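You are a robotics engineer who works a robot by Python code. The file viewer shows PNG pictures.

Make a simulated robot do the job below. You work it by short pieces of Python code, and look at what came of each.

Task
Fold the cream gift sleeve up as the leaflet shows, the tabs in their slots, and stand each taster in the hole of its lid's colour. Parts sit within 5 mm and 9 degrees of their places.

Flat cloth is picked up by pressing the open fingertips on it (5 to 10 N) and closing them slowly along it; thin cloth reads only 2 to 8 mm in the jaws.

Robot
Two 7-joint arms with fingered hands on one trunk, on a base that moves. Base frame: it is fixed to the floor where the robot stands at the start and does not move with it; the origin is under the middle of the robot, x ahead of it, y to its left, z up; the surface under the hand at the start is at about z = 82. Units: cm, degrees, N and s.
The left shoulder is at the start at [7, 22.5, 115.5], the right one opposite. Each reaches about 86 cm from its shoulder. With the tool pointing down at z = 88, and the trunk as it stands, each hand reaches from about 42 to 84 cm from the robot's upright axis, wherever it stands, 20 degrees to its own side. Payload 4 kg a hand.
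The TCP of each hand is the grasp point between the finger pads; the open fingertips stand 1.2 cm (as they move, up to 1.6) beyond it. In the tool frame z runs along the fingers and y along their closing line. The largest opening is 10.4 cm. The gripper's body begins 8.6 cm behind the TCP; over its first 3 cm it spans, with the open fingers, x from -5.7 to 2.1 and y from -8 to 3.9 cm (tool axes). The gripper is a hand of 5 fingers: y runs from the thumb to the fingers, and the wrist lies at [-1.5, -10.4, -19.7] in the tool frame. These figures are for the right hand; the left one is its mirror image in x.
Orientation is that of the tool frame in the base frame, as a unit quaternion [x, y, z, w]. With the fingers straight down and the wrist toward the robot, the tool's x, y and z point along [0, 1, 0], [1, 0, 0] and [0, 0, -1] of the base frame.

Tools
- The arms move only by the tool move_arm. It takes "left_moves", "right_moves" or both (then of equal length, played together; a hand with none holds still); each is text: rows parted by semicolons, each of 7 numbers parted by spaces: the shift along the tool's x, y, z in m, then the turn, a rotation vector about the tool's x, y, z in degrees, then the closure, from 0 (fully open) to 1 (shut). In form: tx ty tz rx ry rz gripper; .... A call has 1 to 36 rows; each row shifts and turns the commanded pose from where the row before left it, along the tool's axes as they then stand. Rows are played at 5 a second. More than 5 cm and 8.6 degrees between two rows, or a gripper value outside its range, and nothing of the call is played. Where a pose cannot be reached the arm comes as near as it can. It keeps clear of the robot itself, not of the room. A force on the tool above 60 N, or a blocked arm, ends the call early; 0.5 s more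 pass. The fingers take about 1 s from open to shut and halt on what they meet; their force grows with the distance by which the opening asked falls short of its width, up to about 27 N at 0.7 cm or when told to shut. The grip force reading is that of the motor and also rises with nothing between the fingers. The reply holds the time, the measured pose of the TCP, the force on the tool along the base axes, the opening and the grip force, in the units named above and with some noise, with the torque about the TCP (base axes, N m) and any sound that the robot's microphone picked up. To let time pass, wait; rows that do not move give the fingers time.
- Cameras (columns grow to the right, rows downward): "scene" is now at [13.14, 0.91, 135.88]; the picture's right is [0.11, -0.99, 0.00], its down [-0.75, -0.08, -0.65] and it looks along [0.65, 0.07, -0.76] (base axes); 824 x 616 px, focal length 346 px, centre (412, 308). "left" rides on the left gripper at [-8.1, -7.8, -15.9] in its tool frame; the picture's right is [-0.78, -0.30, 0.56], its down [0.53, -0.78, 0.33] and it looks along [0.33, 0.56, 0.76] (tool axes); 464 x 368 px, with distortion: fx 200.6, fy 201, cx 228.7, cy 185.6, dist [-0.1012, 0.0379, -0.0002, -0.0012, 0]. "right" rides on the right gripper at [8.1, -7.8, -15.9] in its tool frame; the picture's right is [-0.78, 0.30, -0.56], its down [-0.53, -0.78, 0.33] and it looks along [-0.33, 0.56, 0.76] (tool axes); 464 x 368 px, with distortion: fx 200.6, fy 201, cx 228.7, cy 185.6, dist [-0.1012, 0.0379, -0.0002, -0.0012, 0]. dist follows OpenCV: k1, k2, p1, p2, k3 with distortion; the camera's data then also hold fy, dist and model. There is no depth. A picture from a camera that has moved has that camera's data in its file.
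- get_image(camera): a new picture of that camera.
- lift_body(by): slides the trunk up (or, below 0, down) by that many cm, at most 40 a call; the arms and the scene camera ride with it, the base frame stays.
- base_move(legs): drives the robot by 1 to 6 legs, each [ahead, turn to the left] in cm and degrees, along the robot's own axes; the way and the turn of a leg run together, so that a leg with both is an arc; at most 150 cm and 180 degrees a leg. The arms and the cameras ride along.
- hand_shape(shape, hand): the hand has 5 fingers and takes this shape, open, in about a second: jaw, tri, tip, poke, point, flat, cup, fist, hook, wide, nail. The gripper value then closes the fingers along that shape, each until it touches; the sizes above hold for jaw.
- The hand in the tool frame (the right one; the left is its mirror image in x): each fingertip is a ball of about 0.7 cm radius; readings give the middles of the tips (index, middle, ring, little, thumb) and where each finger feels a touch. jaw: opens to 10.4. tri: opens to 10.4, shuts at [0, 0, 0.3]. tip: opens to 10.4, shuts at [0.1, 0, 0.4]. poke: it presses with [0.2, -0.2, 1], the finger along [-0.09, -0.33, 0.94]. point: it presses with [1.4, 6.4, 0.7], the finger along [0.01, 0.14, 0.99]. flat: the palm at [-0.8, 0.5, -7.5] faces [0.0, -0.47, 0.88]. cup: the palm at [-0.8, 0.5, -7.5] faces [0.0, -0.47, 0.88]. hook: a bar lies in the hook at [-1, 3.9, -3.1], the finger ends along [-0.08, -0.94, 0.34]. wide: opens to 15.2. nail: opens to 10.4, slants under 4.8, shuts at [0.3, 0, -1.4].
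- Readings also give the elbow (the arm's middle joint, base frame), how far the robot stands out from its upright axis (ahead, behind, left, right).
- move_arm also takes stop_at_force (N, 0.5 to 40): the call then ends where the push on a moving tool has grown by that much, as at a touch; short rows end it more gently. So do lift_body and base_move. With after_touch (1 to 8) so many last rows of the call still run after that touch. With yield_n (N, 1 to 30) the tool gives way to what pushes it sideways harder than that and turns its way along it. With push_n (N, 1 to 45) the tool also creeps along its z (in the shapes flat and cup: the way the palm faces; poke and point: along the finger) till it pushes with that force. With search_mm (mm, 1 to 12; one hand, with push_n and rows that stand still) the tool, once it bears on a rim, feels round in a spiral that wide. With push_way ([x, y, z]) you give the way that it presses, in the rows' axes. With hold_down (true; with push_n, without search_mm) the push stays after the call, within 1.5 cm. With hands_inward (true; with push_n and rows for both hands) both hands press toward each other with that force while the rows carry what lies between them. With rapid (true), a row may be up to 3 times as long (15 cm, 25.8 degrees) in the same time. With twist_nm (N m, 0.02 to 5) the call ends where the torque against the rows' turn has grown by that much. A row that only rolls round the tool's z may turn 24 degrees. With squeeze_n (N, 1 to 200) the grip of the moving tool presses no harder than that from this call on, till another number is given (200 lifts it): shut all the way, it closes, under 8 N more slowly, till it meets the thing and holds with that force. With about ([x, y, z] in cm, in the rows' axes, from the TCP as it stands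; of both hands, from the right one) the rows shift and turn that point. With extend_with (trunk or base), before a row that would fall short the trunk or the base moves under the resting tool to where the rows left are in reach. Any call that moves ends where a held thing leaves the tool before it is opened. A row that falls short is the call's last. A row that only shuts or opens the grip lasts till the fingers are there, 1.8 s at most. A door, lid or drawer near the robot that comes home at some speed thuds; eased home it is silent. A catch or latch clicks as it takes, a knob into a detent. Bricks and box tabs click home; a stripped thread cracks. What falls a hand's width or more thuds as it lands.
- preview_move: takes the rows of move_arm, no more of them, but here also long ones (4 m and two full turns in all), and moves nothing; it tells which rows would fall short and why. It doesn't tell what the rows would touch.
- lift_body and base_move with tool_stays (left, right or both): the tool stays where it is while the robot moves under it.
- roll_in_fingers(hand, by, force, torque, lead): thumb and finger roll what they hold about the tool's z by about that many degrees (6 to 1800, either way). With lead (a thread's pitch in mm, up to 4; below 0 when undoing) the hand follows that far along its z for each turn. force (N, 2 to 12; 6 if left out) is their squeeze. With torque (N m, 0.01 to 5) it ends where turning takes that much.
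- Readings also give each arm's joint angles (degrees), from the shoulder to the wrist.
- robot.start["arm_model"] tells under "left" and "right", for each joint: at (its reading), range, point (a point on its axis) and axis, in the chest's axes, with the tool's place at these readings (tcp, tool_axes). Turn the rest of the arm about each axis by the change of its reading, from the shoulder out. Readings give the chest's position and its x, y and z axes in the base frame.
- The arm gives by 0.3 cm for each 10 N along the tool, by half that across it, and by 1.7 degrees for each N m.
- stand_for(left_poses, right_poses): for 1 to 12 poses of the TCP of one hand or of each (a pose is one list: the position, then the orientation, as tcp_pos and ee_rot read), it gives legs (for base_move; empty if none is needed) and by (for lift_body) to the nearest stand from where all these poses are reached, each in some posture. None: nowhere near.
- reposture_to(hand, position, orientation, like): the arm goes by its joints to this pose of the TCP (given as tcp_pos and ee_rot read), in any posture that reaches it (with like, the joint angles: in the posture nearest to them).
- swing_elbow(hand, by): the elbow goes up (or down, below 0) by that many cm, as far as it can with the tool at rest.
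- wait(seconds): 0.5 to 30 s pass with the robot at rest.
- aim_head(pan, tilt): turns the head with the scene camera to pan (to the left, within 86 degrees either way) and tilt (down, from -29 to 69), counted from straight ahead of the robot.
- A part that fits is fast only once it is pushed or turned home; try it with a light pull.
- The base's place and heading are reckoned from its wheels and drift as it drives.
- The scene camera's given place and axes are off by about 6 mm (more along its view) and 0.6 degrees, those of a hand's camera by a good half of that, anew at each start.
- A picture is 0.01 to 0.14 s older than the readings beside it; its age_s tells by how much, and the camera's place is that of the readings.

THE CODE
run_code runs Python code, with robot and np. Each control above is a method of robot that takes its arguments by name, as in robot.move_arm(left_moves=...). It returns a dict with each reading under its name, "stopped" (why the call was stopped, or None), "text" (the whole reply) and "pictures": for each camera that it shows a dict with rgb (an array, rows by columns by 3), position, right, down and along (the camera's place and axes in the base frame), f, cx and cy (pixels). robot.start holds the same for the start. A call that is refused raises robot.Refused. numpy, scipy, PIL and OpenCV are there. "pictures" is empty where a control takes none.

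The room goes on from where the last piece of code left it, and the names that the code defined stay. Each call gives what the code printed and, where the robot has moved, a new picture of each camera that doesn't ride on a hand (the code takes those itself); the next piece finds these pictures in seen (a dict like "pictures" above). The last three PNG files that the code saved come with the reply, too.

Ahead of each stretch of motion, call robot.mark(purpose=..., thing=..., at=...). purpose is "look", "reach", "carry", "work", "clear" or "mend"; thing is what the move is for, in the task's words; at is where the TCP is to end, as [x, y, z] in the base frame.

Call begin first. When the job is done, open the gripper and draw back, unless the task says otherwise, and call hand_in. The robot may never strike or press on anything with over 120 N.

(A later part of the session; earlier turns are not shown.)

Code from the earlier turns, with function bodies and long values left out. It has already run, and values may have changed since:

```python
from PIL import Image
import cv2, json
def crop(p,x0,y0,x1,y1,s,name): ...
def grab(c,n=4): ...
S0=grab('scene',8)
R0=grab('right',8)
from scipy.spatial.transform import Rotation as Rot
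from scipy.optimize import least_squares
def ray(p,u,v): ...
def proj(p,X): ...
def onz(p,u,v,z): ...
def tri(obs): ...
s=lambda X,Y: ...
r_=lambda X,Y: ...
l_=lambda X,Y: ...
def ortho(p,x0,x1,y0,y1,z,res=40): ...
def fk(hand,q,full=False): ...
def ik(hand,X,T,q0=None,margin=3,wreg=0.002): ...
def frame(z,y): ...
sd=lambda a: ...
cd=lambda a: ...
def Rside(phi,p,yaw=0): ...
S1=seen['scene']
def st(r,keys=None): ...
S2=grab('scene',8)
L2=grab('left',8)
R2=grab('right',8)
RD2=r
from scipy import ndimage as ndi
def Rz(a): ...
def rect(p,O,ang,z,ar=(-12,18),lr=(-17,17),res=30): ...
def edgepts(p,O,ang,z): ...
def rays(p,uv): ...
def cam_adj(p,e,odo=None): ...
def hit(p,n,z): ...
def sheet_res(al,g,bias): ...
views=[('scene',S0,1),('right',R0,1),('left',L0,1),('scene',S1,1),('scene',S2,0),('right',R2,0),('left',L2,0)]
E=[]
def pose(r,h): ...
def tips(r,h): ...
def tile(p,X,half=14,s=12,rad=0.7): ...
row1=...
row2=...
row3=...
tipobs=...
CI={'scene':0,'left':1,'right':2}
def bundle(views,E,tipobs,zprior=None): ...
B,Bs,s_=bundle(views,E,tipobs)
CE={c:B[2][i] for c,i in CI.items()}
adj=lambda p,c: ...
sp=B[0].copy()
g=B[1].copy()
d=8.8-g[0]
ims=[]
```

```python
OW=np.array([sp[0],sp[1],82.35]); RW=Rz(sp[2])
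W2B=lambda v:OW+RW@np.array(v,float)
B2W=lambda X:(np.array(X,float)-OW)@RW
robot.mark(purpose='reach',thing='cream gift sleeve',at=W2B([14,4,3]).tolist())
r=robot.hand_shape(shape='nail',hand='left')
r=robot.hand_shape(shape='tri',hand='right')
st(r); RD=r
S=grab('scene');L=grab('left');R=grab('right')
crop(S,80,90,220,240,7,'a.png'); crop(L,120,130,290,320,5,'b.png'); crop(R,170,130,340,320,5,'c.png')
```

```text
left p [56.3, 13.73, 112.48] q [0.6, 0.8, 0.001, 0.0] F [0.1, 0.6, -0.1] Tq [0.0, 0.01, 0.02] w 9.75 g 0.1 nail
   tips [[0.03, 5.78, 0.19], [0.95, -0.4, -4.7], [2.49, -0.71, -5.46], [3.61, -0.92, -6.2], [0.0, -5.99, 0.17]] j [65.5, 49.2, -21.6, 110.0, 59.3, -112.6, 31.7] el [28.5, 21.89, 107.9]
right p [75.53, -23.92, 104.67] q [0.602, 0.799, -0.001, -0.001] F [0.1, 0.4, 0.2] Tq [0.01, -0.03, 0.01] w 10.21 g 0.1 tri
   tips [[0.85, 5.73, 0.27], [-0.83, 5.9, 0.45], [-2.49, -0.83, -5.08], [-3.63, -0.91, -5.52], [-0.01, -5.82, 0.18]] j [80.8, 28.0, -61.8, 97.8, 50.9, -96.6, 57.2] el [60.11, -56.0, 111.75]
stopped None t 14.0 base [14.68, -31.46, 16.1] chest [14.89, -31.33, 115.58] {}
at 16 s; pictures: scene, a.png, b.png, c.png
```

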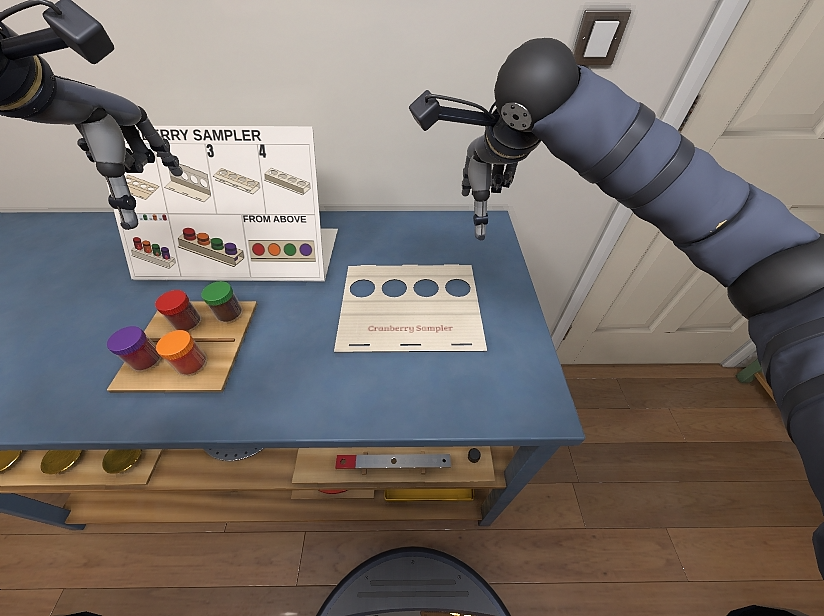

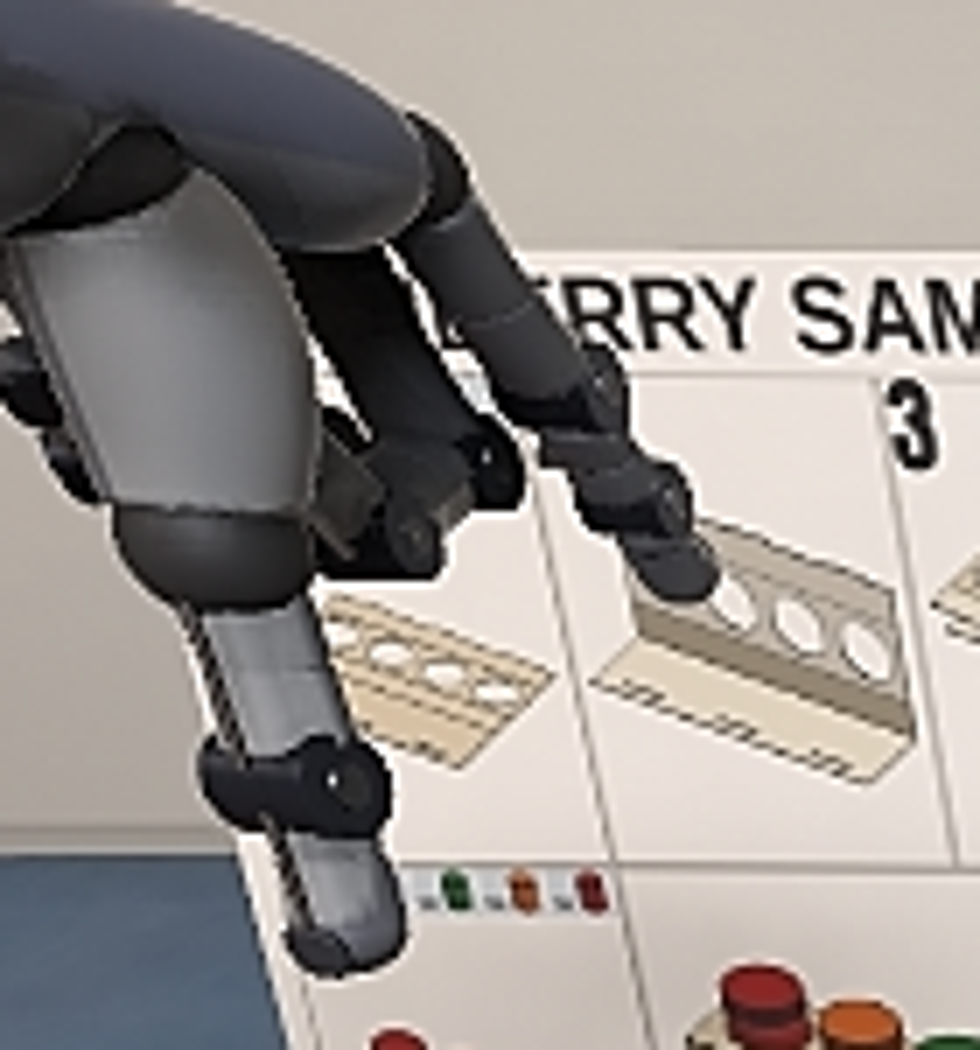

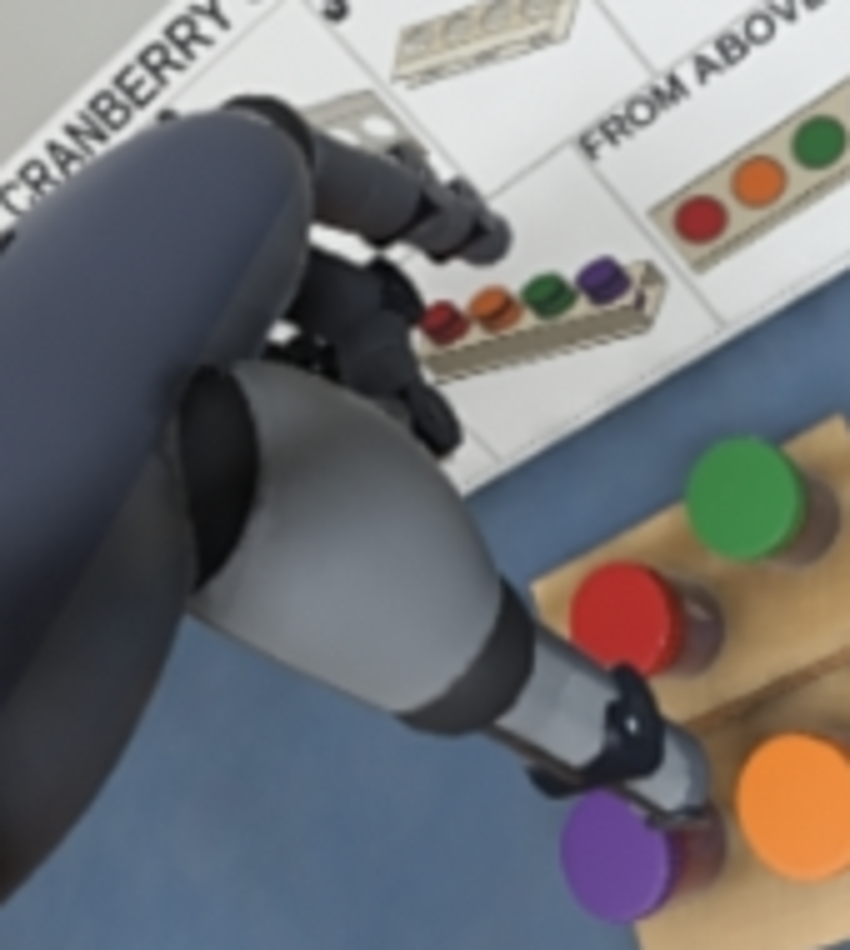

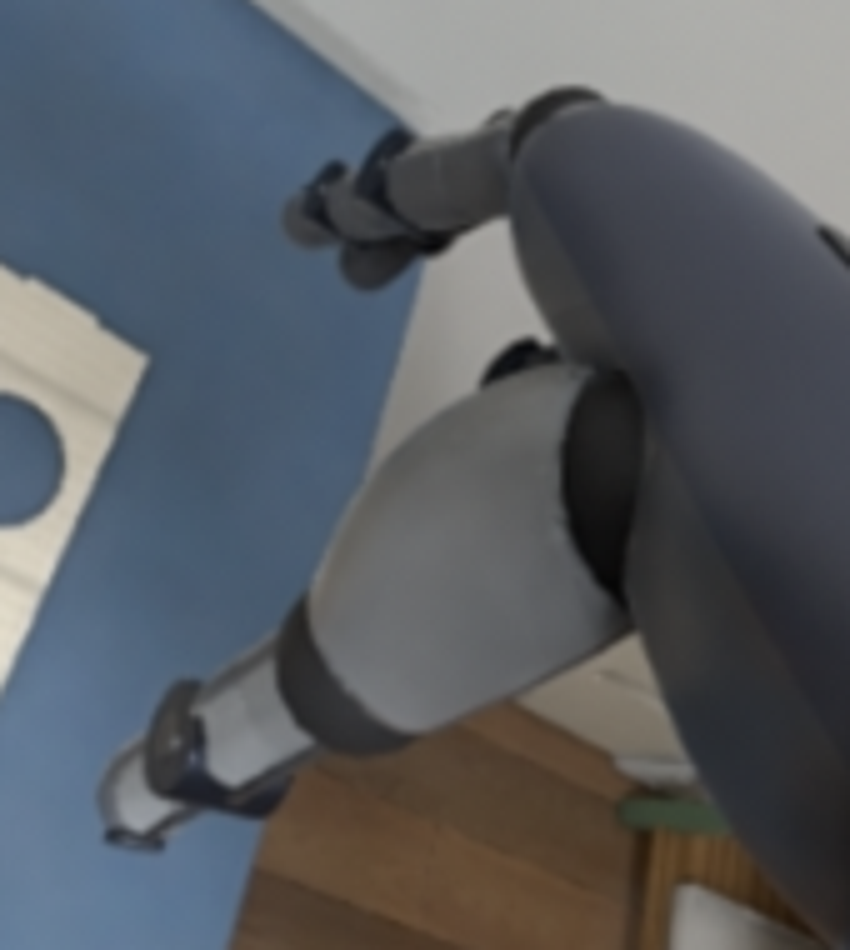

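```python
from scipy.spatial.transform import Slerp
from scipy.interpolate import PchipInterpolator
def poseW(r,h):
    p,T=pose(r,h); return B2W(p),RW.T@T
def tipsW(r,h): return B2W(tips(r,h))
CMD={}; GR={'left':0.0,'right':0.0}
def sync(r,hands=('left','right')):
    for h in hands: CMD[h]=poseW(r,h)
sync(RD)
def path(h,wps,n=None,vmax=3.0,wmax=7.0,ease=True):
    """wps: list of (pos,R,grip) in W; returns dense list of poses from the commanded pose"""
    P=[CMD[h][0]]+[np.array(w[0],float) for w in wps]; Rs=[CMD[h][1]]+[w[1] for w in wps]; G=[GR[h]]+[w[2] for w in wps]
    RR=Rot.from_matrix(np.array(Rs)); seg=[max(np.linalg.norm(P[i+1]-P[i])/vmax,np.degrees((RR[i].inv()*RR[i+1]).magnitude())/wmax,abs(G[i+1]-G[i])/0.25,1e-3) for i in range(len(wps))]
    t=np.r_[0,np.cumsum(seg)]
    if n is None: n=int(np.ceil(t[-1]*(1.15 if ease else 1)))+(1 if ease else 0)
    s=np.arange(1,n+1)/n
    if ease:
        tt=np.linspace(0,1,401); v=np.minimum(1,np.minimum(tt,1-tt)/0.15+0.15); c=np.r_[0,np.cumsum((v[1:]+v[:-1])/2)]; s=np.interp(s,tt,c/c[-1])
    s=np.clip(s*t[-1],0,t[-1])
    Pi=PchipInterpolator(t,np.array(P))(s); Ri=Slerp(t,RR)(s).as_matrix(); Gi=np.interp(s,t,G)
    return list(zip(Pi,Ri,Gi))
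def rows(h,ps):
    p,T=CMD[h]; out=[]
    for P_,R_,g in ps:
        d=T.T@(np.array(P_)-p)/100; w=np.degrees(Rot.from_matrix(T.T@R_).as_rotvec())
        out.append('%.5f %.5f %.5f %.3f %.3f %.3f %.3f'%(*d,*w,min(1,max(0,g)))); p,T=np.array(P_),R_
    return '; '.join(out)
def mk(left,right):
    kw={}
    if left and right:
        n=max(len(left),len(right)); left=left+[left[-1]]*(n-len(left)); right=right+[right[-1]]*(n-len(right))
    if left: kw['left_moves']=rows('left',left)
    if right: kw['right_moves']=rows('right',right)
    return kw
def prev(left=None,right=None):
    r=robot.preview_move(**mk(left,right)); print(r['text'][:700]); return r
def show(r):
    for h in ['left','right']:
        p,T=poseW(r,h); c=CMD[h]
        print(h,'W',p,'err',p-c[0],'rot',np.degrees(Rot.from_matrix(T@c[1].T).as_rotvec()).round(1),'F',np.array(r[h+'_contact_force'])@RW,'Tq',np.array(r[h+'_wrist_torque'])@RW,'w',r[h+'_width'],'g',r[h+'_grasp_force'])
        print('    j',r[h+'_joint angles'],'tips',tipsW(r,h)[[0,1,4]].round(2).tolist())
    base=set(robot.start.keys())
    print('stopped',r['stopped'],'t',r['time_s'],'chest z',r['chest position'][2],{k:v for k,v in r.items() if k not in base})
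def go(left=None,right=None,**kw):
    global RD
    r=robot.move_arm(**mk(left,right),**kw); RD=r
    for h,ps in (('left',left),('right',right)):
        if ps: CMD[h]=(np.array(ps[-1][0]),ps[-1][1]); GR[h]=float(ps[-1][2])
    show(r); return r
def mark(purpose,thing,pW): robot.mark(purpose=purpose,thing=thing,at=[round(float(v),1) for v in W2B(pW)])
DOWN=frame([0,0,-1],[1,0,0])
def RS(phi,p,yaw=0): return Rz(-yaw)@Rside(phi,p,0)
print(CMD)
Rh=RS(90,52,22)
pl=path('left',[([2,20,20],DOWN,0.78)],n=14)
pr=path('right',[([-4.2,-9.5,6],Rh,1.0)],n=14)
prev(pl,pr)
prev(path('left',[([13.8,-3,1],DOWN,0.78)]))
```

```text
{'left': (array([-5.56, 31.35, 30.13]), array([[ 0.,  1.,  0.],
       [ 1., -0.,  0.],
       [ 0.,  0., -1.]])), 'right': (array([  2.27, -10.2 ,  22.32]), array([[ 0.01,  1.  , -0.  ],
       [ 1.  , -0.01,  0.  ],
       [ 0.  , -0.  , -1.  ]]))}
every row is in reach
left fingertips at the last pose, as now bent (base frame): [[72.2, 6.6, 102.1], [66.0, 5.8, 107.0], [65.3, 7.2, 107.8], [64.8, 8.2, 108.5], [60.9, 3.3, 102.2]]
right fingertips at the last pose, as now bent (base frame): [[75.0, -24.7, 88.6], [75.0, -26.0, 87.5], [67.9, -30.3, 91.1], [67.7, -31.5, 91.0], [63.2, -24.3, 88.1]]
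every row is in reach
left fingertips at the last pose, as now bent (base frame): [[90.0, -12.2, 83.1], [83.8, -13.1, 88.0], [83.1, -11.6, 88.8], [82.6, -10.6, 89.5], [78.7, -15.5, 83.2]]
at 18 s; pictures: scene
```

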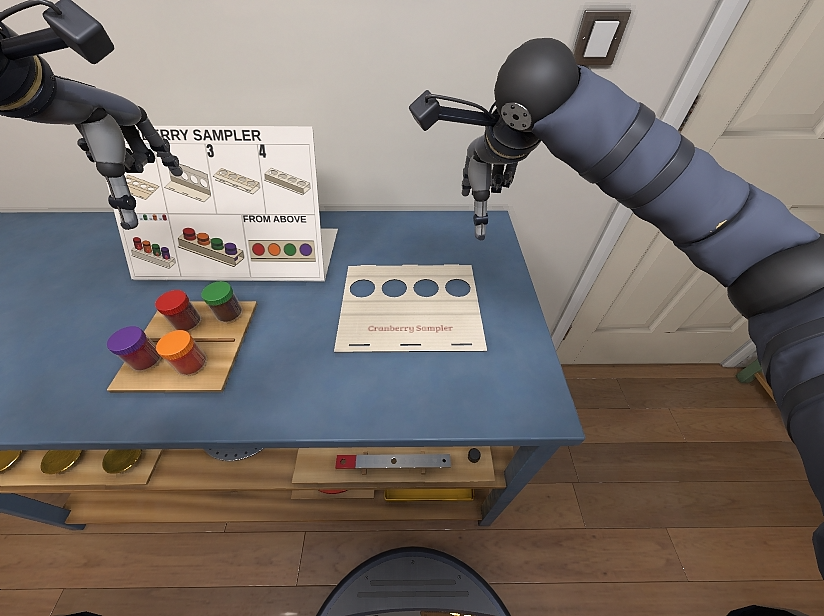

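```python
mark('reach','cream gift sleeve',[-4.2,-9.5,6])
r=go(pl,pr)
print(r['left_fingertips'],r['right_fingertips'])
S=grab('scene');L=grab('left');R=grab('right')
def cropW(p,c,XW,half,s,name=None):
    uv=proj(adj(p,c),W2B(XW))[0]; x0,y0=int(uv[0])-half,int(uv[1])-half
    im=Image.fromarray(p['rgb']).crop((x0,y0,x0+2*half,y0+2*half)).resize((int(2*half*s),int(2*half*s)),Image.BICUBIC)
    if name: im.save(name)
    print('crop origin',x0,y0,'scale',s); return np.array(im)
cropW(S,'scene',CMD['left'][0]+[0,0,2],35,14,'a.png'); cropW(L,'left',CMD['left'][0]+[0,0,1],50,10,'b.png'); crop(R,0,0,464,368,2.5,'c.png')
```

```text
left W [ 2.08 20.03 20.  ] err [0.08 0.03 0.  ] rot [ 0.1 -0.1 -0.1] F [-0.14  0.25 -0.6 ] Tq [0.   0.   0.04] w 2.28 g 0.0
    j [66.3, 38.5, -44.9, 103.1, 47.4, -96.8, 43.1] tips [[3.68, 19.69, 21.48], [1.66, 20.95, 24.75], [0.18, 19.81, 21.55]]
right W [-4.11 -9.43  5.96] err [ 0.09  0.07 -0.04] rot [-0.2 -0.1  0.2] F [-0.47 -0.17  0.9 ] Tq [-0.01  0.03  0.  ] w 0.01 g 26.7
    j [40.9, 43.9, -56.6, 121.5, 21.2, -67.2, 102.0] tips [[-3.51, -8.78, 6.2], [-4.01, -10.1, 5.18], [-4.53, -8.98, 5.8]]
stopped None t 21.8 chest z 115.44 {"left joints allow a turn about the tool's z of": [130.0, -140.0], "right joints allow a turn about the tool's z of": [100.0, -360.0]}
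[[-0.34, 1.6, -1.48], [0.92, -0.41, -4.75], [2.54, -0.72, -5.61], [3.6, -0.85, -6.18], [-0.22, -1.9, -1.55]] [[0.8, 0.31, 0.32], [-0.94, 0.33, 0.26], [-2.5, -0.66, -5.54], [-3.6, -0.68, -6.16], [0.11, -0.56, 0.28]]
crop origin 246 178 scale 14
crop origin 176 169 scale 10
at 22 s; pictures: scene, a.png, b.png, c.png
```

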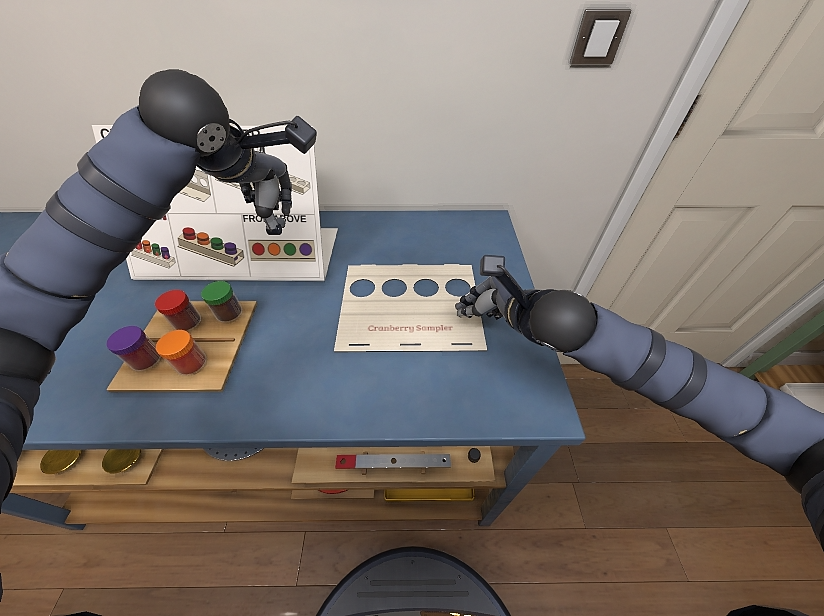

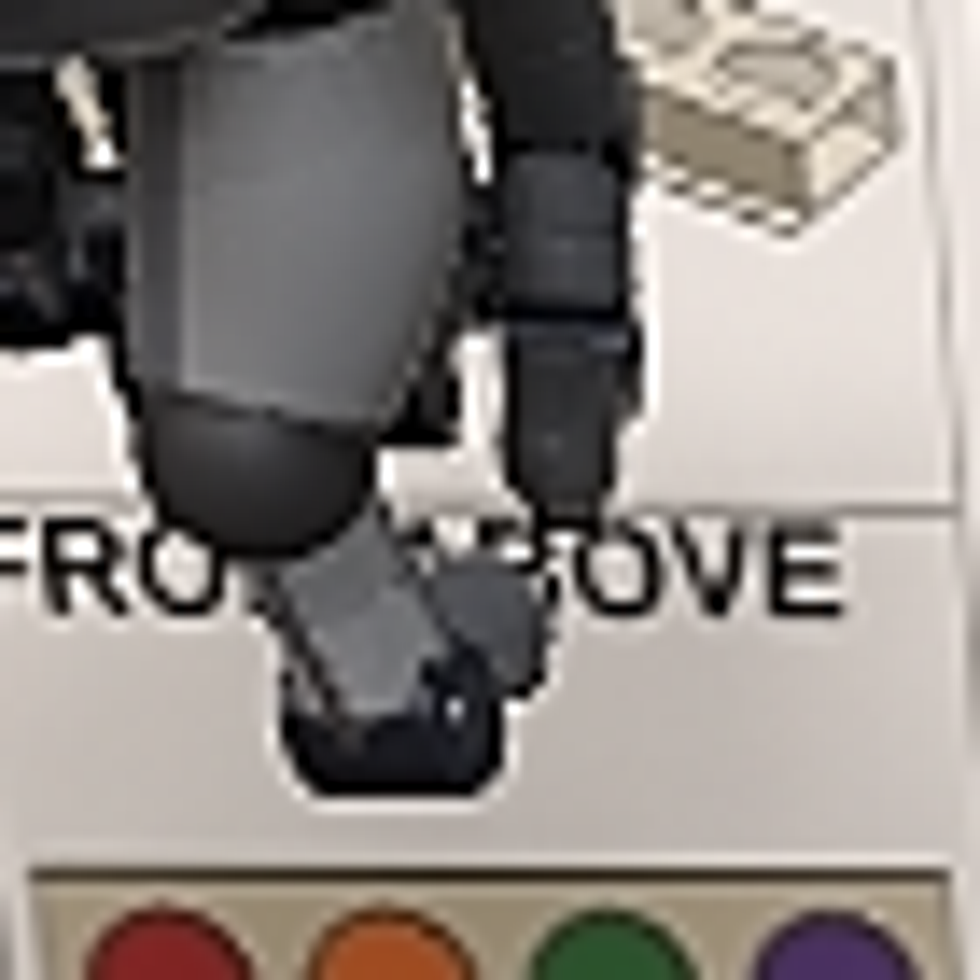

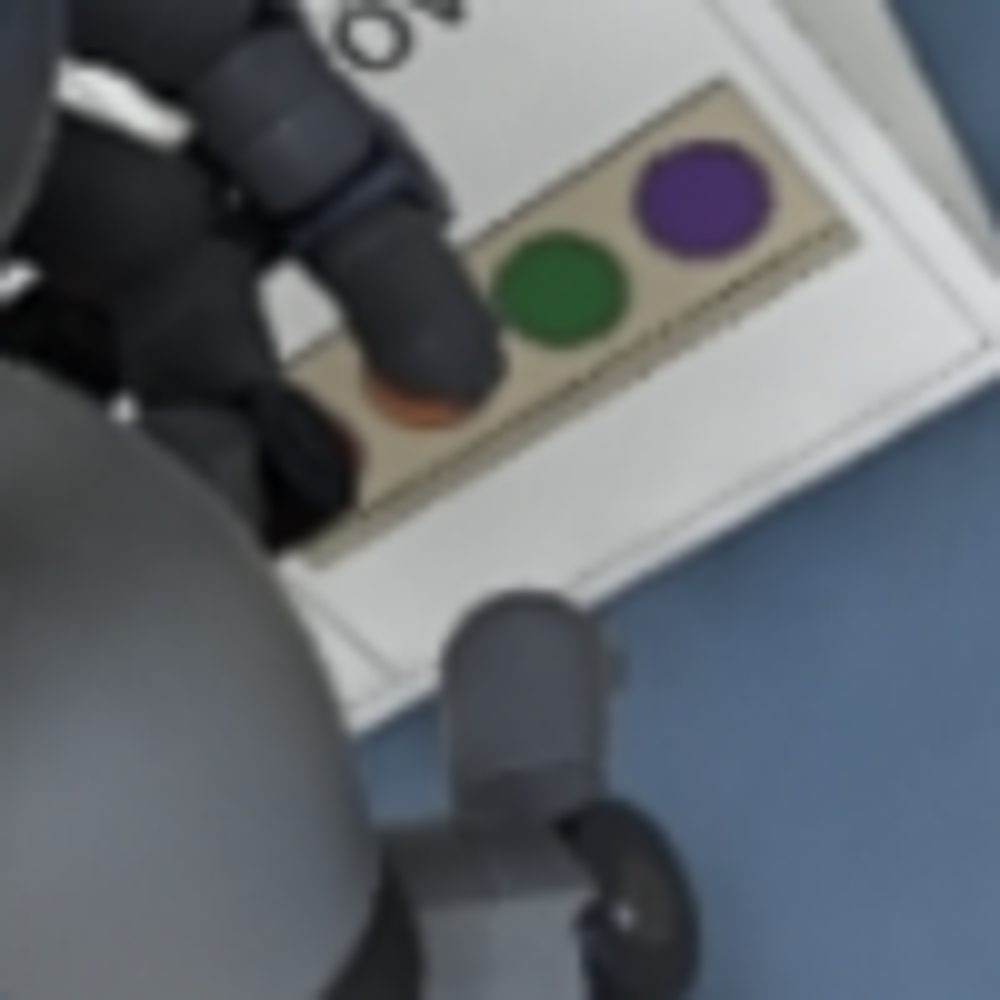

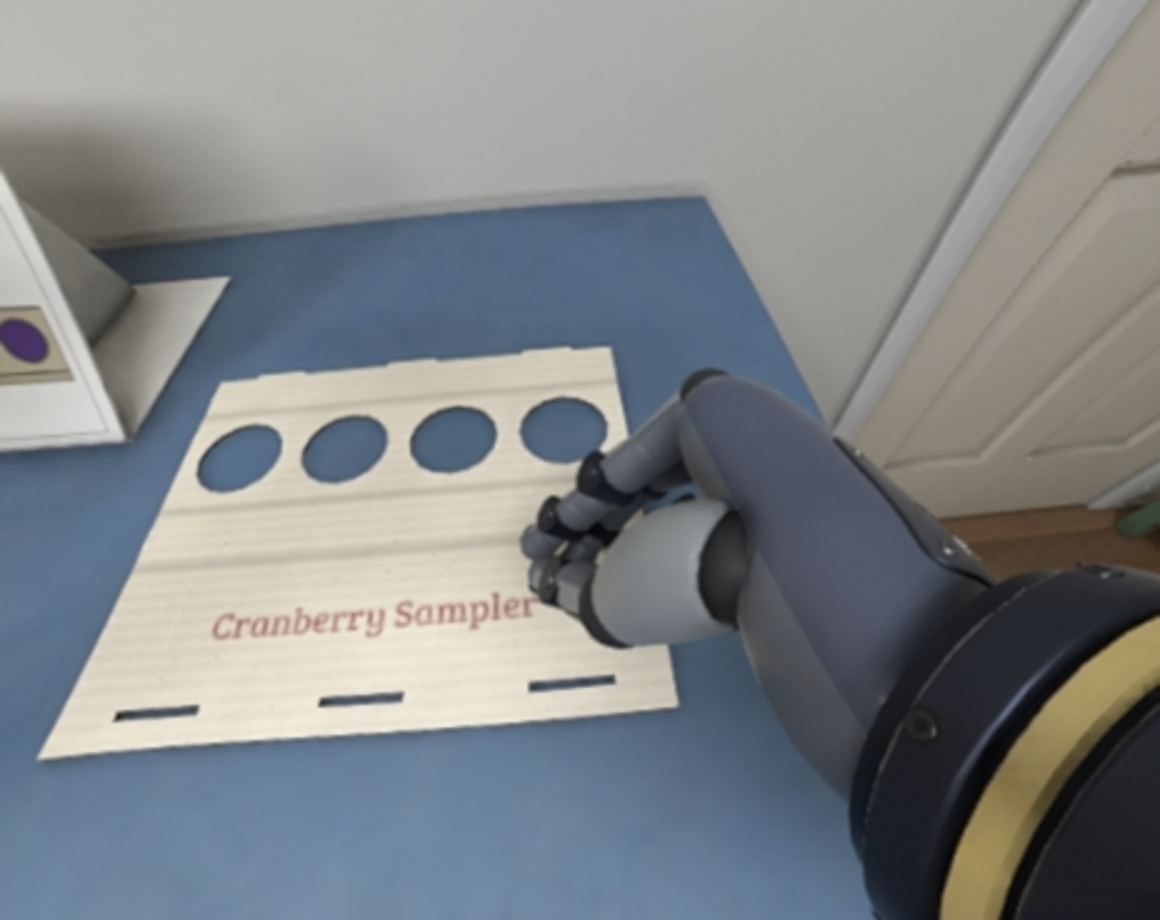

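```python
WEB=frame([0,0,-1],[0,-1,0])
pl=path('left',[([7.0,3.0,7],Rz(-75)@DOWN,0.77),([7.68,-0.1,1.2],WEB,0.76)],n=20)
pr=path('right',[([-4.2,-9.5,2.5],Rh,1.0)],n=20)
pv=prev(pl,pr)
if 'every row is in reach' in pv['text']:
    mark('reach','cream gift sleeve',[7.68,-0.1,1.2])
    r=go(pl,pr)
    S=grab('scene');L=grab('left');R=grab('right')
    cropW(L,'left',[7.4,0,1],50,10,'a.png'); cropW(R,'right',[7.4,0,1],40,12,'b.png'); crop(L,0,0,464,368,2.5,'c.png')
```

```text
every row is in reach
left fingertips at the last pose, as now bent (base frame): [[77.9, -14.4, 85.1], [78.5, -12.1, 88.4], [80.0, -11.4, 89.2], [81.0, -11.0, 89.8], [77.0, -11.0, 85.2]]
right fingertips at the last pose, as now bent (base frame): [[69.6, -24.1, 84.9], [69.4, -25.5, 84.0], [68.0, -30.2, 87.6], [67.7, -31.5, 87.4], [68.7, -24.7, 84.5]]
left W [ 7.56 -0.11  1.18] err [-0.12 -0.01 -0.02] rot [-0.1  0.2  0.2] F [-0.13 -0.8  -0.4 ] Tq [ 0.    0.   -0.02] w 2.49 g 0.0
    j [68.0, 1.7, -50.7, 33.7, 81.0, -76.4, -69.8] tips [[7.39, -2.08, 2.59], [8.44, 0.31, 5.92], [7.34, 1.87, 2.69]]
right W [-4.07 -9.57  2.4 ] err [ 0.13 -0.07 -0.1 ] rot [-0.2 -0.1  0.2] F [-1.11  0.12 -0.1 ] Tq [ 0.03  0.   -0.03] w 0.01 g 26.8
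    j [36.8, 43.1, -57.7, 118.0, 16.6, -62.5, 102.4] tips [[-3.49, -8.84, 2.64], [-4.33, -10.06, 1.68], [-4.02, -9.47, 2.31]]
stopped None t 26.9 chest z 115.56 {"left joints allow a turn about the tool's z of": [10.0, -150.0], "right joints allow a turn about the tool's z of": [100.0, -350.0]}
crop origin 186 174 scale 10
crop origin 109 115 scale 12
at 27 s; pictures: scene, a.png, b.png, c.png
```

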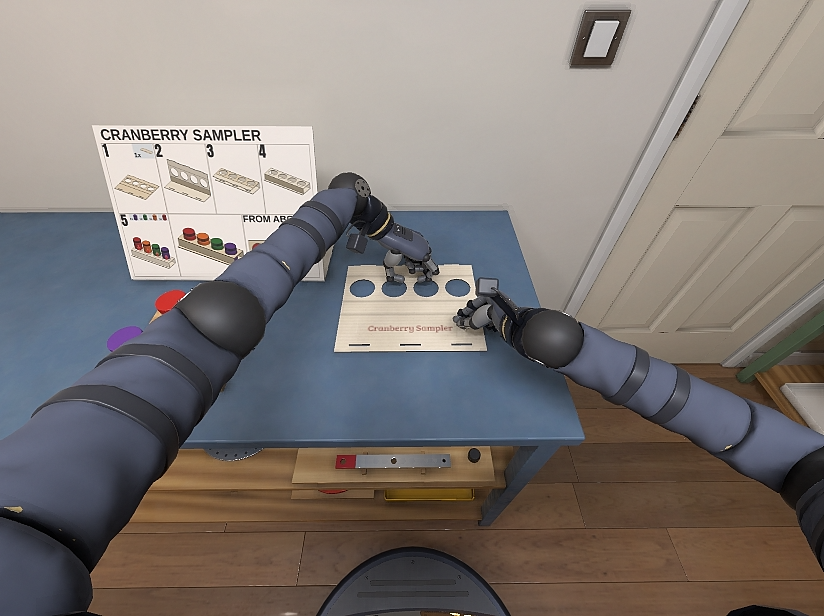

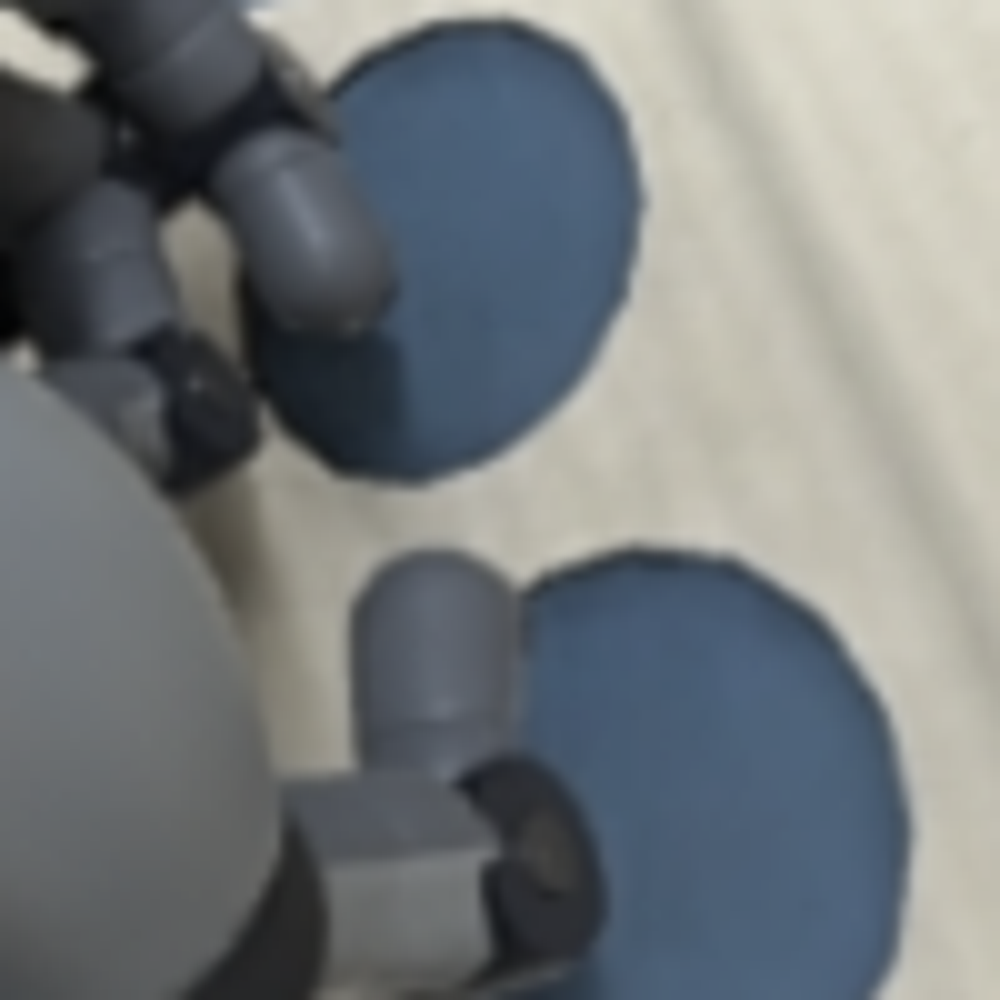

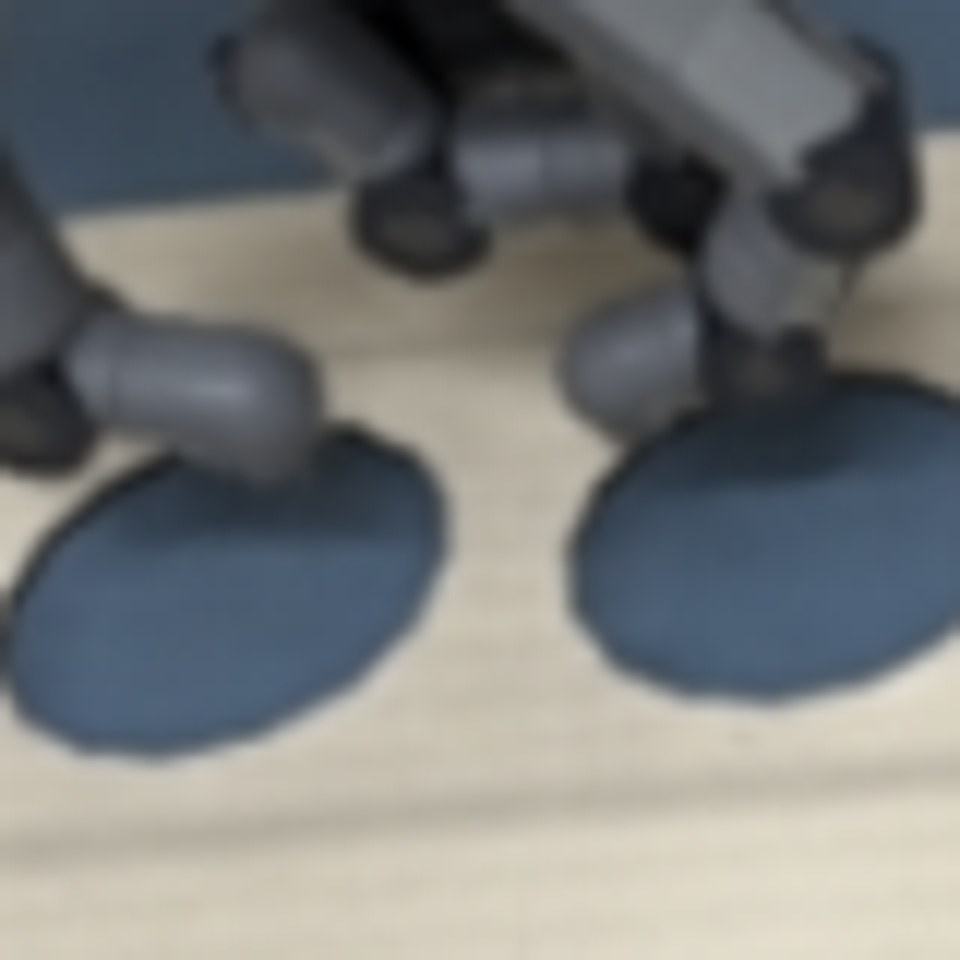

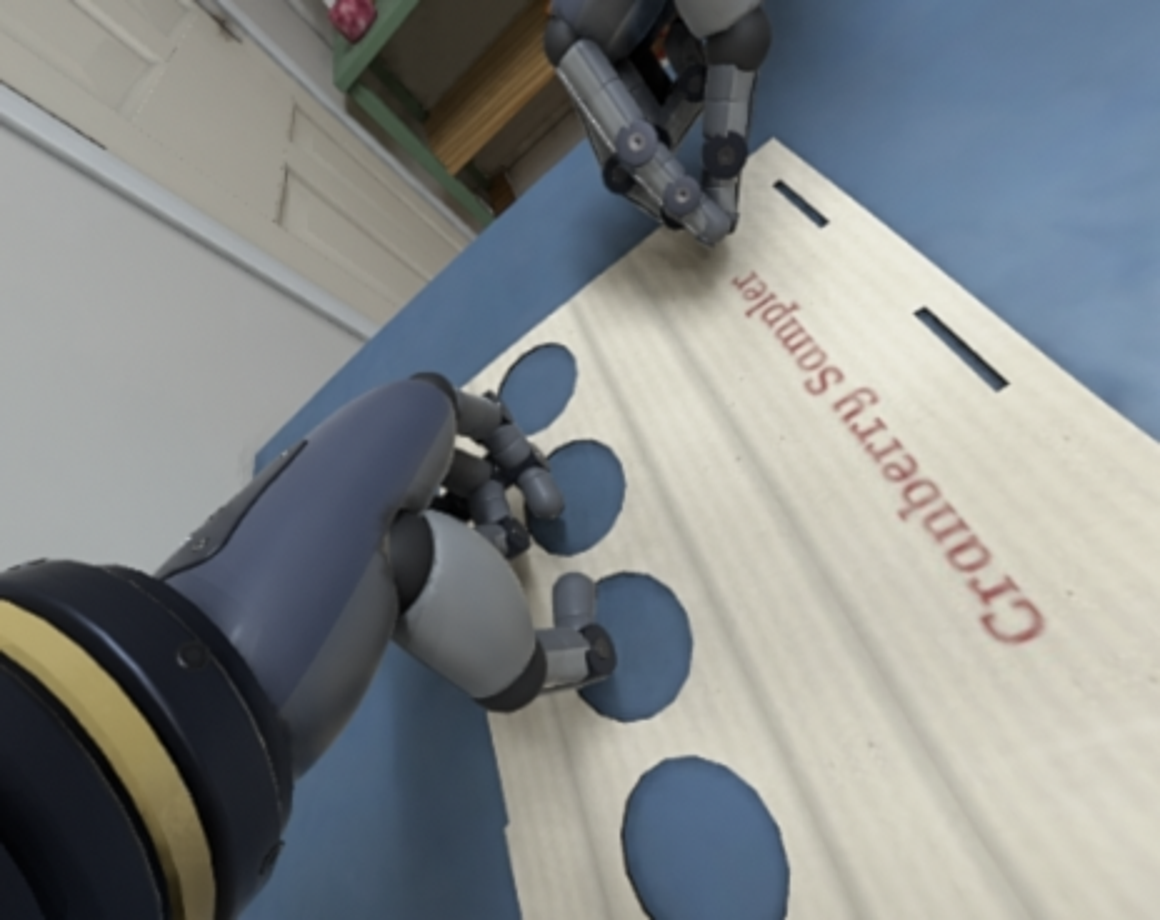

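```python
def still(h,n,g=None): return [(CMD[h][0].copy(),CMD[h][1].copy(),GR[h] if g is None else g)]*n
def line(h,d,n,g=None): return [(CMD[h][0]+np.array(d)*(i+1)/n,CMD[h][1].copy(),GR[h] if g is None else g) for i in range(n)]
def wayT(h,d=(0,0,-1)): return [round(float(v),4) for v in CMD[h][1].T@np.array(d,float)]
mark('work','base of the gift sleeve',[-4.2,-9.5,1.7])
r=go(right=line('right',[0,0,-0.5],2)+[(CMD['right'][0]+[0,0,-0.5],CMD['right'][1],1.0)]*5,push_n=8,push_way=wayT('right'),hold_down=True)
print(r['text'][:300])
mark('reach','cream gift sleeve',[7.68,-0.1,-0.4])
r=go(left=line('left',[0,0,-1.2],3)+[(CMD['left'][0]+[0,0,-1.2],CMD['left'][1],GR['left'])]*5,push_n=3)
L=grab('left');R=grab('right')
cropW(L,'left',[7.4,0,0.5],50,10,'a.png'); cropW(R,'right',[7.4,0,0.5],40,12,'b.png');
```

```text
left W [ 7.55 -0.12  1.23] err [-0.13 -0.02  0.03] rot [-0.1  0.2  0.2] F [-0.21  0.69  0.1 ] Tq [-0.03 -0.03  0.  ] w 2.49 g 0.0
    j [68.1, 1.6, -50.6, 33.4, 81.0, -76.4, -70.0] tips [[7.39, -2.09, 2.64], [8.43, 0.3, 5.97], [7.34, 1.86, 2.74]]
right W [-4.   -9.41  1.56] err [ 0.2   0.09 -0.44] rot [-0.1 -0.3  0. ] F [ 0.12 -2.43  8.3 ] Tq [-0.01  0.02  0.04] w 0.01 g 27.3
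    j [35.7, 42.8, -57.7, 117.1, 15.2, -61.2, 102.6] tips [[-3.41, -8.69, 1.8], [-4.26, -9.9, 0.84], [-3.95, -9.31, 1.47]]
stopped None t 28.5 chest z 115.63 {'left_mean force': [-0.09, -0.2, -0.03], 'right_mean force': [0.8, -0.75, 8.76], 'right_still pressing with': 8, "right joints allow a turn about the tool's z of": [110.0, -350.0]}
time_s: 28.5
left_tcp_pos: [77.76, -12.76, 83.58]
left_ee_rot: [0.99, 0.144, -0.002, 0.001]
left_contact_force: [-0.4, 0.6, 0.1]
left_mean force: [-0.09, -0.2, -0.03]
left_wrist_torque: [-0.02, -0.04, 0.0]
left_width: 2.49
left_grasp_force: 0.0
left_shape: nail
left_fingertips: [[-0.18, 1.97, -1.41]
left W [ 7.59 -0.13 -0.88] err [-0.09 -0.03 -0.88] rot [-0.1  0.4  0.2] F [ 0.82 -0.03 -0.1 ] Tq [ 0.    0.01 -0.01] w 2.49 g 0.1
    j [67.4, 0.0, -50.3, 29.3, 80.8, -74.7, -73.3] tips [[7.43, -2.1, 0.53], [8.48, 0.28, 3.85], [7.38, 1.85, 0.63]]
right W [-4.01 -9.41  1.56] err [ 0.19  0.09 -0.44] rot [-0.1 -0.3  0.2] F [ 1.52 -0.86  6.6 ] Tq [-0.03  0.05  0.03] w 0.01 g 27.4
    j [35.7, 42.8, -57.8, 117.1, 15.2, -61.2, 102.6] tips [[-3.43, -8.68, 1.8], [-4.26, -9.9, 0.84], [-3.96, -9.31, 1.47]]
stopped None t 30.3 chest z 115.63 {'left_mean force': [-0.16, -0.09, -0.16], 'right_mean force': [1.17, -1.33, 7.48], 'right_still pressing with': 8, "left joints allow a turn about the tool's z of": [0.0, -150.0]}
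crop origin 175 170 scale 10
crop origin 108 114 scale 12
at 30 s; pictures: scene, a.png, b.png
```

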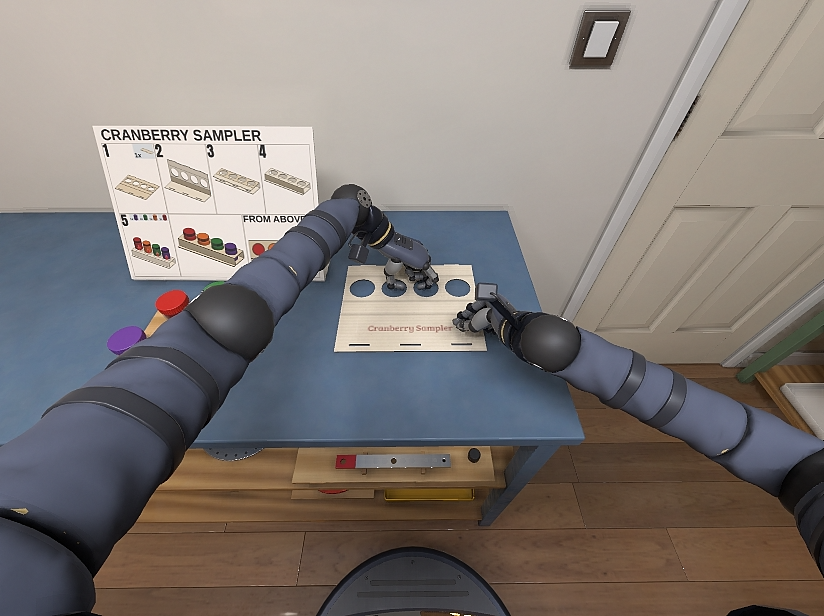

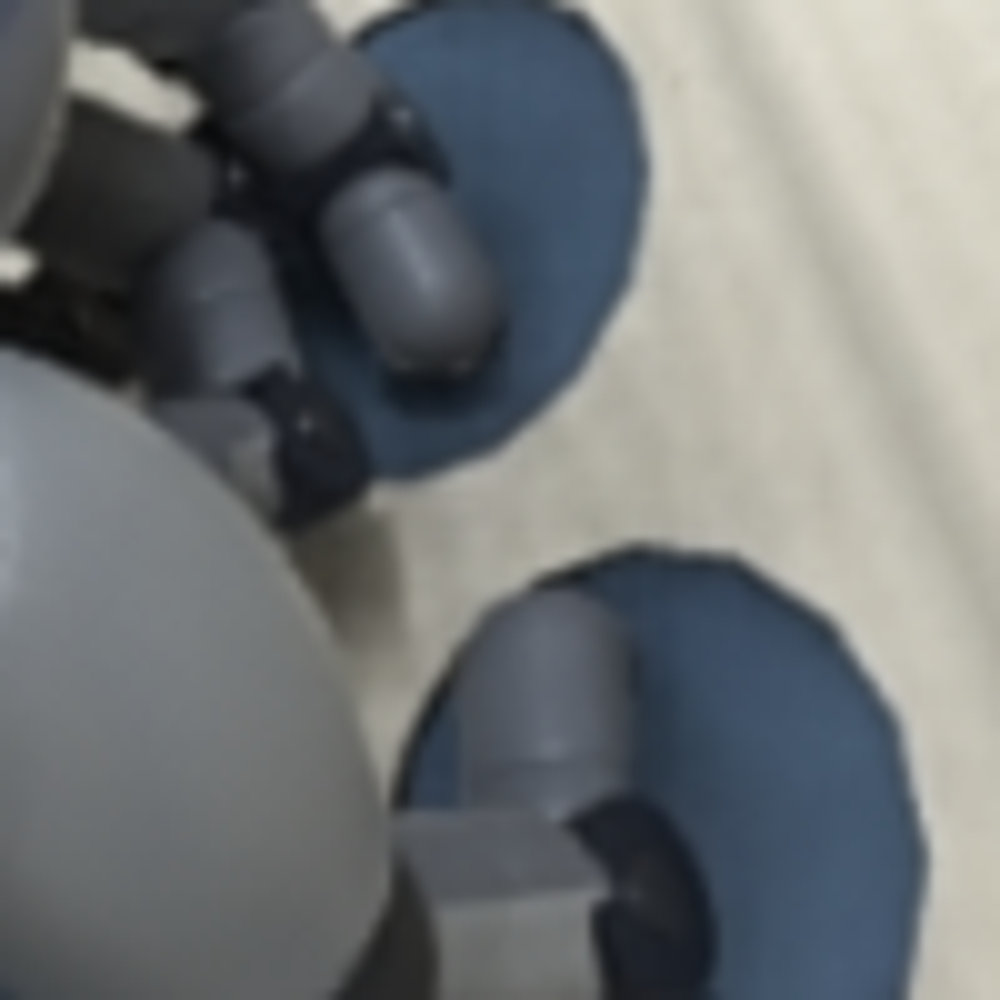

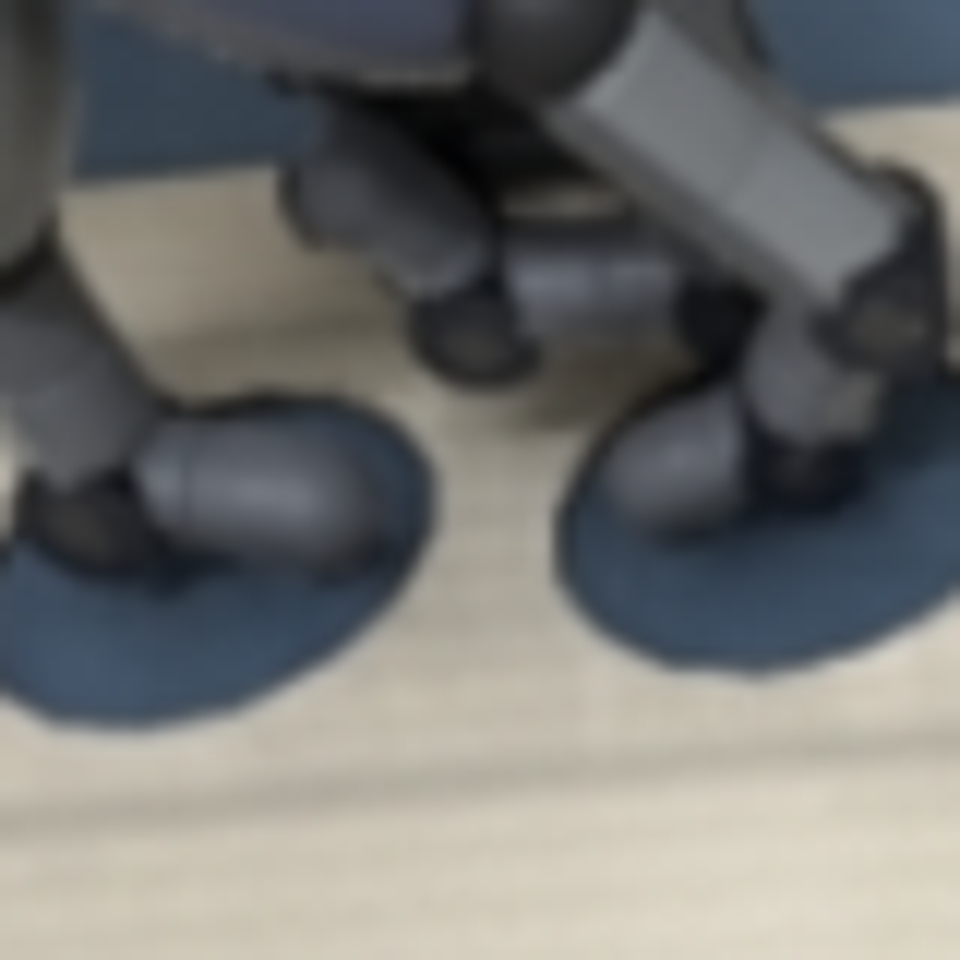

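```python
CMD['left']=(np.array([7.68,-0.1,-0.88]),CMD['left'][1]); CMD['right']=(np.array([-4.2,-9.5,1.4]),CMD['right'][1])
r=go(left=still('left',6),push_n=3)
print(r['text'])
```

```text
left W [ 7.5  -0.19 -1.04] err [-0.18 -0.09 -0.16] rot [-0.2  0.3  0.2] F [ 2.17 -0.43  4.2 ] Tq [-0.06  0.06 -0.01] w 2.45 g 0.1
    j [67.2, -0.1, -50.2, 29.1, 80.8, -74.5, -73.5] tips [[7.31, -2.1, 0.31], [8.38, 0.24, 3.69], [7.28, 1.79, 0.46]]
right W [-4.02 -9.41  1.57] err [0.18 0.09 0.17] rot [-0.2 -0.5  0.1] F [ 1.21 -1.19  7.7 ] Tq [-0.05  0.02  0.  ] w 0.01 g 27.2
    j [35.7, 42.8, -57.8, 117.1, 15.2, -61.2, 102.6] tips [[-3.43, -8.68, 1.81], [-4.27, -9.9, 0.85], [-3.96, -9.31, 1.48]]
stopped None t 31.7 chest z 115.63 {'left_mean force': [0.64, 0.04, 2.07], 'left_touch': [[-0.6, 1.52, -0.67], None, None, None, None], 'right_mean force': [1.86, -0.82, 7.29], 'right_still pressing with': 8, "left joints allow a turn about the tool's z of": [0.0, -150.0]}
time_s: 31.7
left_tcp_pos: [77.73, -12.84, 81.31]
left_ee_rot: [0.99, 0.144, -0.002, 0.002]
left_contact_force: [2.2, 0.2, 4.2]
left_mean force: [0.64, 0.04, 2.07]
left_wrist_torque: [-0.07, 0.04, -0.01]
left_width: 2.45
left_grasp_force: 0.1
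left_shape: nail
left_fingertips: [[-0.2, 1.91, -1.34], [0.86, -0.41, -4.74], [2.54, -0.65, -5.58], [3.7, -0.83, -6.06], [-0.22, -1.98, -1.51]]
left_touch: [[-0.6, 1.52, -0.67], -, -, -, -]
left_joint angles: [67.2, -0.1, -50.2, 29.1, 80.8, -74.5, -73.5]
left_elbow: [45.62, -0.55, 103.93]
right_tcp_pos: [69.28, -24.93, 83.92]
right_ee_rot: [0.699, 0.637, 0.244, -0.216]
right_contact_force: [1.5, -0.8, 7.7]
right_mean force: [1.86, -0.82, 7.29]
right_still pressing with: 8
right_wrist_torque: [-0.05, 0.01, 0.0]
right_width: 0.01
right_grasp_force: 27.2
right_shape: tri
right_fingertips: [[0.85, 0.27, 0.36], [-0.88, -0.06, 0.23], [-2.54, -0.45, -6.51], [-3.76, -0.59, -7.12], [0.03, 0.01, 0.14]]
right_joint angles: [35.7, 42.8, -57.8, 117.1, 15.2, -61.2, 102.6]
right_elbow: [49.0, -66.9, 95.16]
left joints allow a turn about the tool's z of: [0.0, -150.0]
trunk travel left (down, up): [-65.0, 29.0]
robot x, y, heading: [14.68, -31.46, 16.1]
stands out: [71.8, 27.0, 30.8, 51.3]
chest position: [14.84, -31.32, 115.63]
chest axes: [[0.9604, 0.2787, 0.0007], [-0.2787, 0.9604, 0.0002], [-0.0006, -0.0004, 1.0]]
head pan, tilt: [0.1, 49.0]
at 32 s; pictures: scene
```

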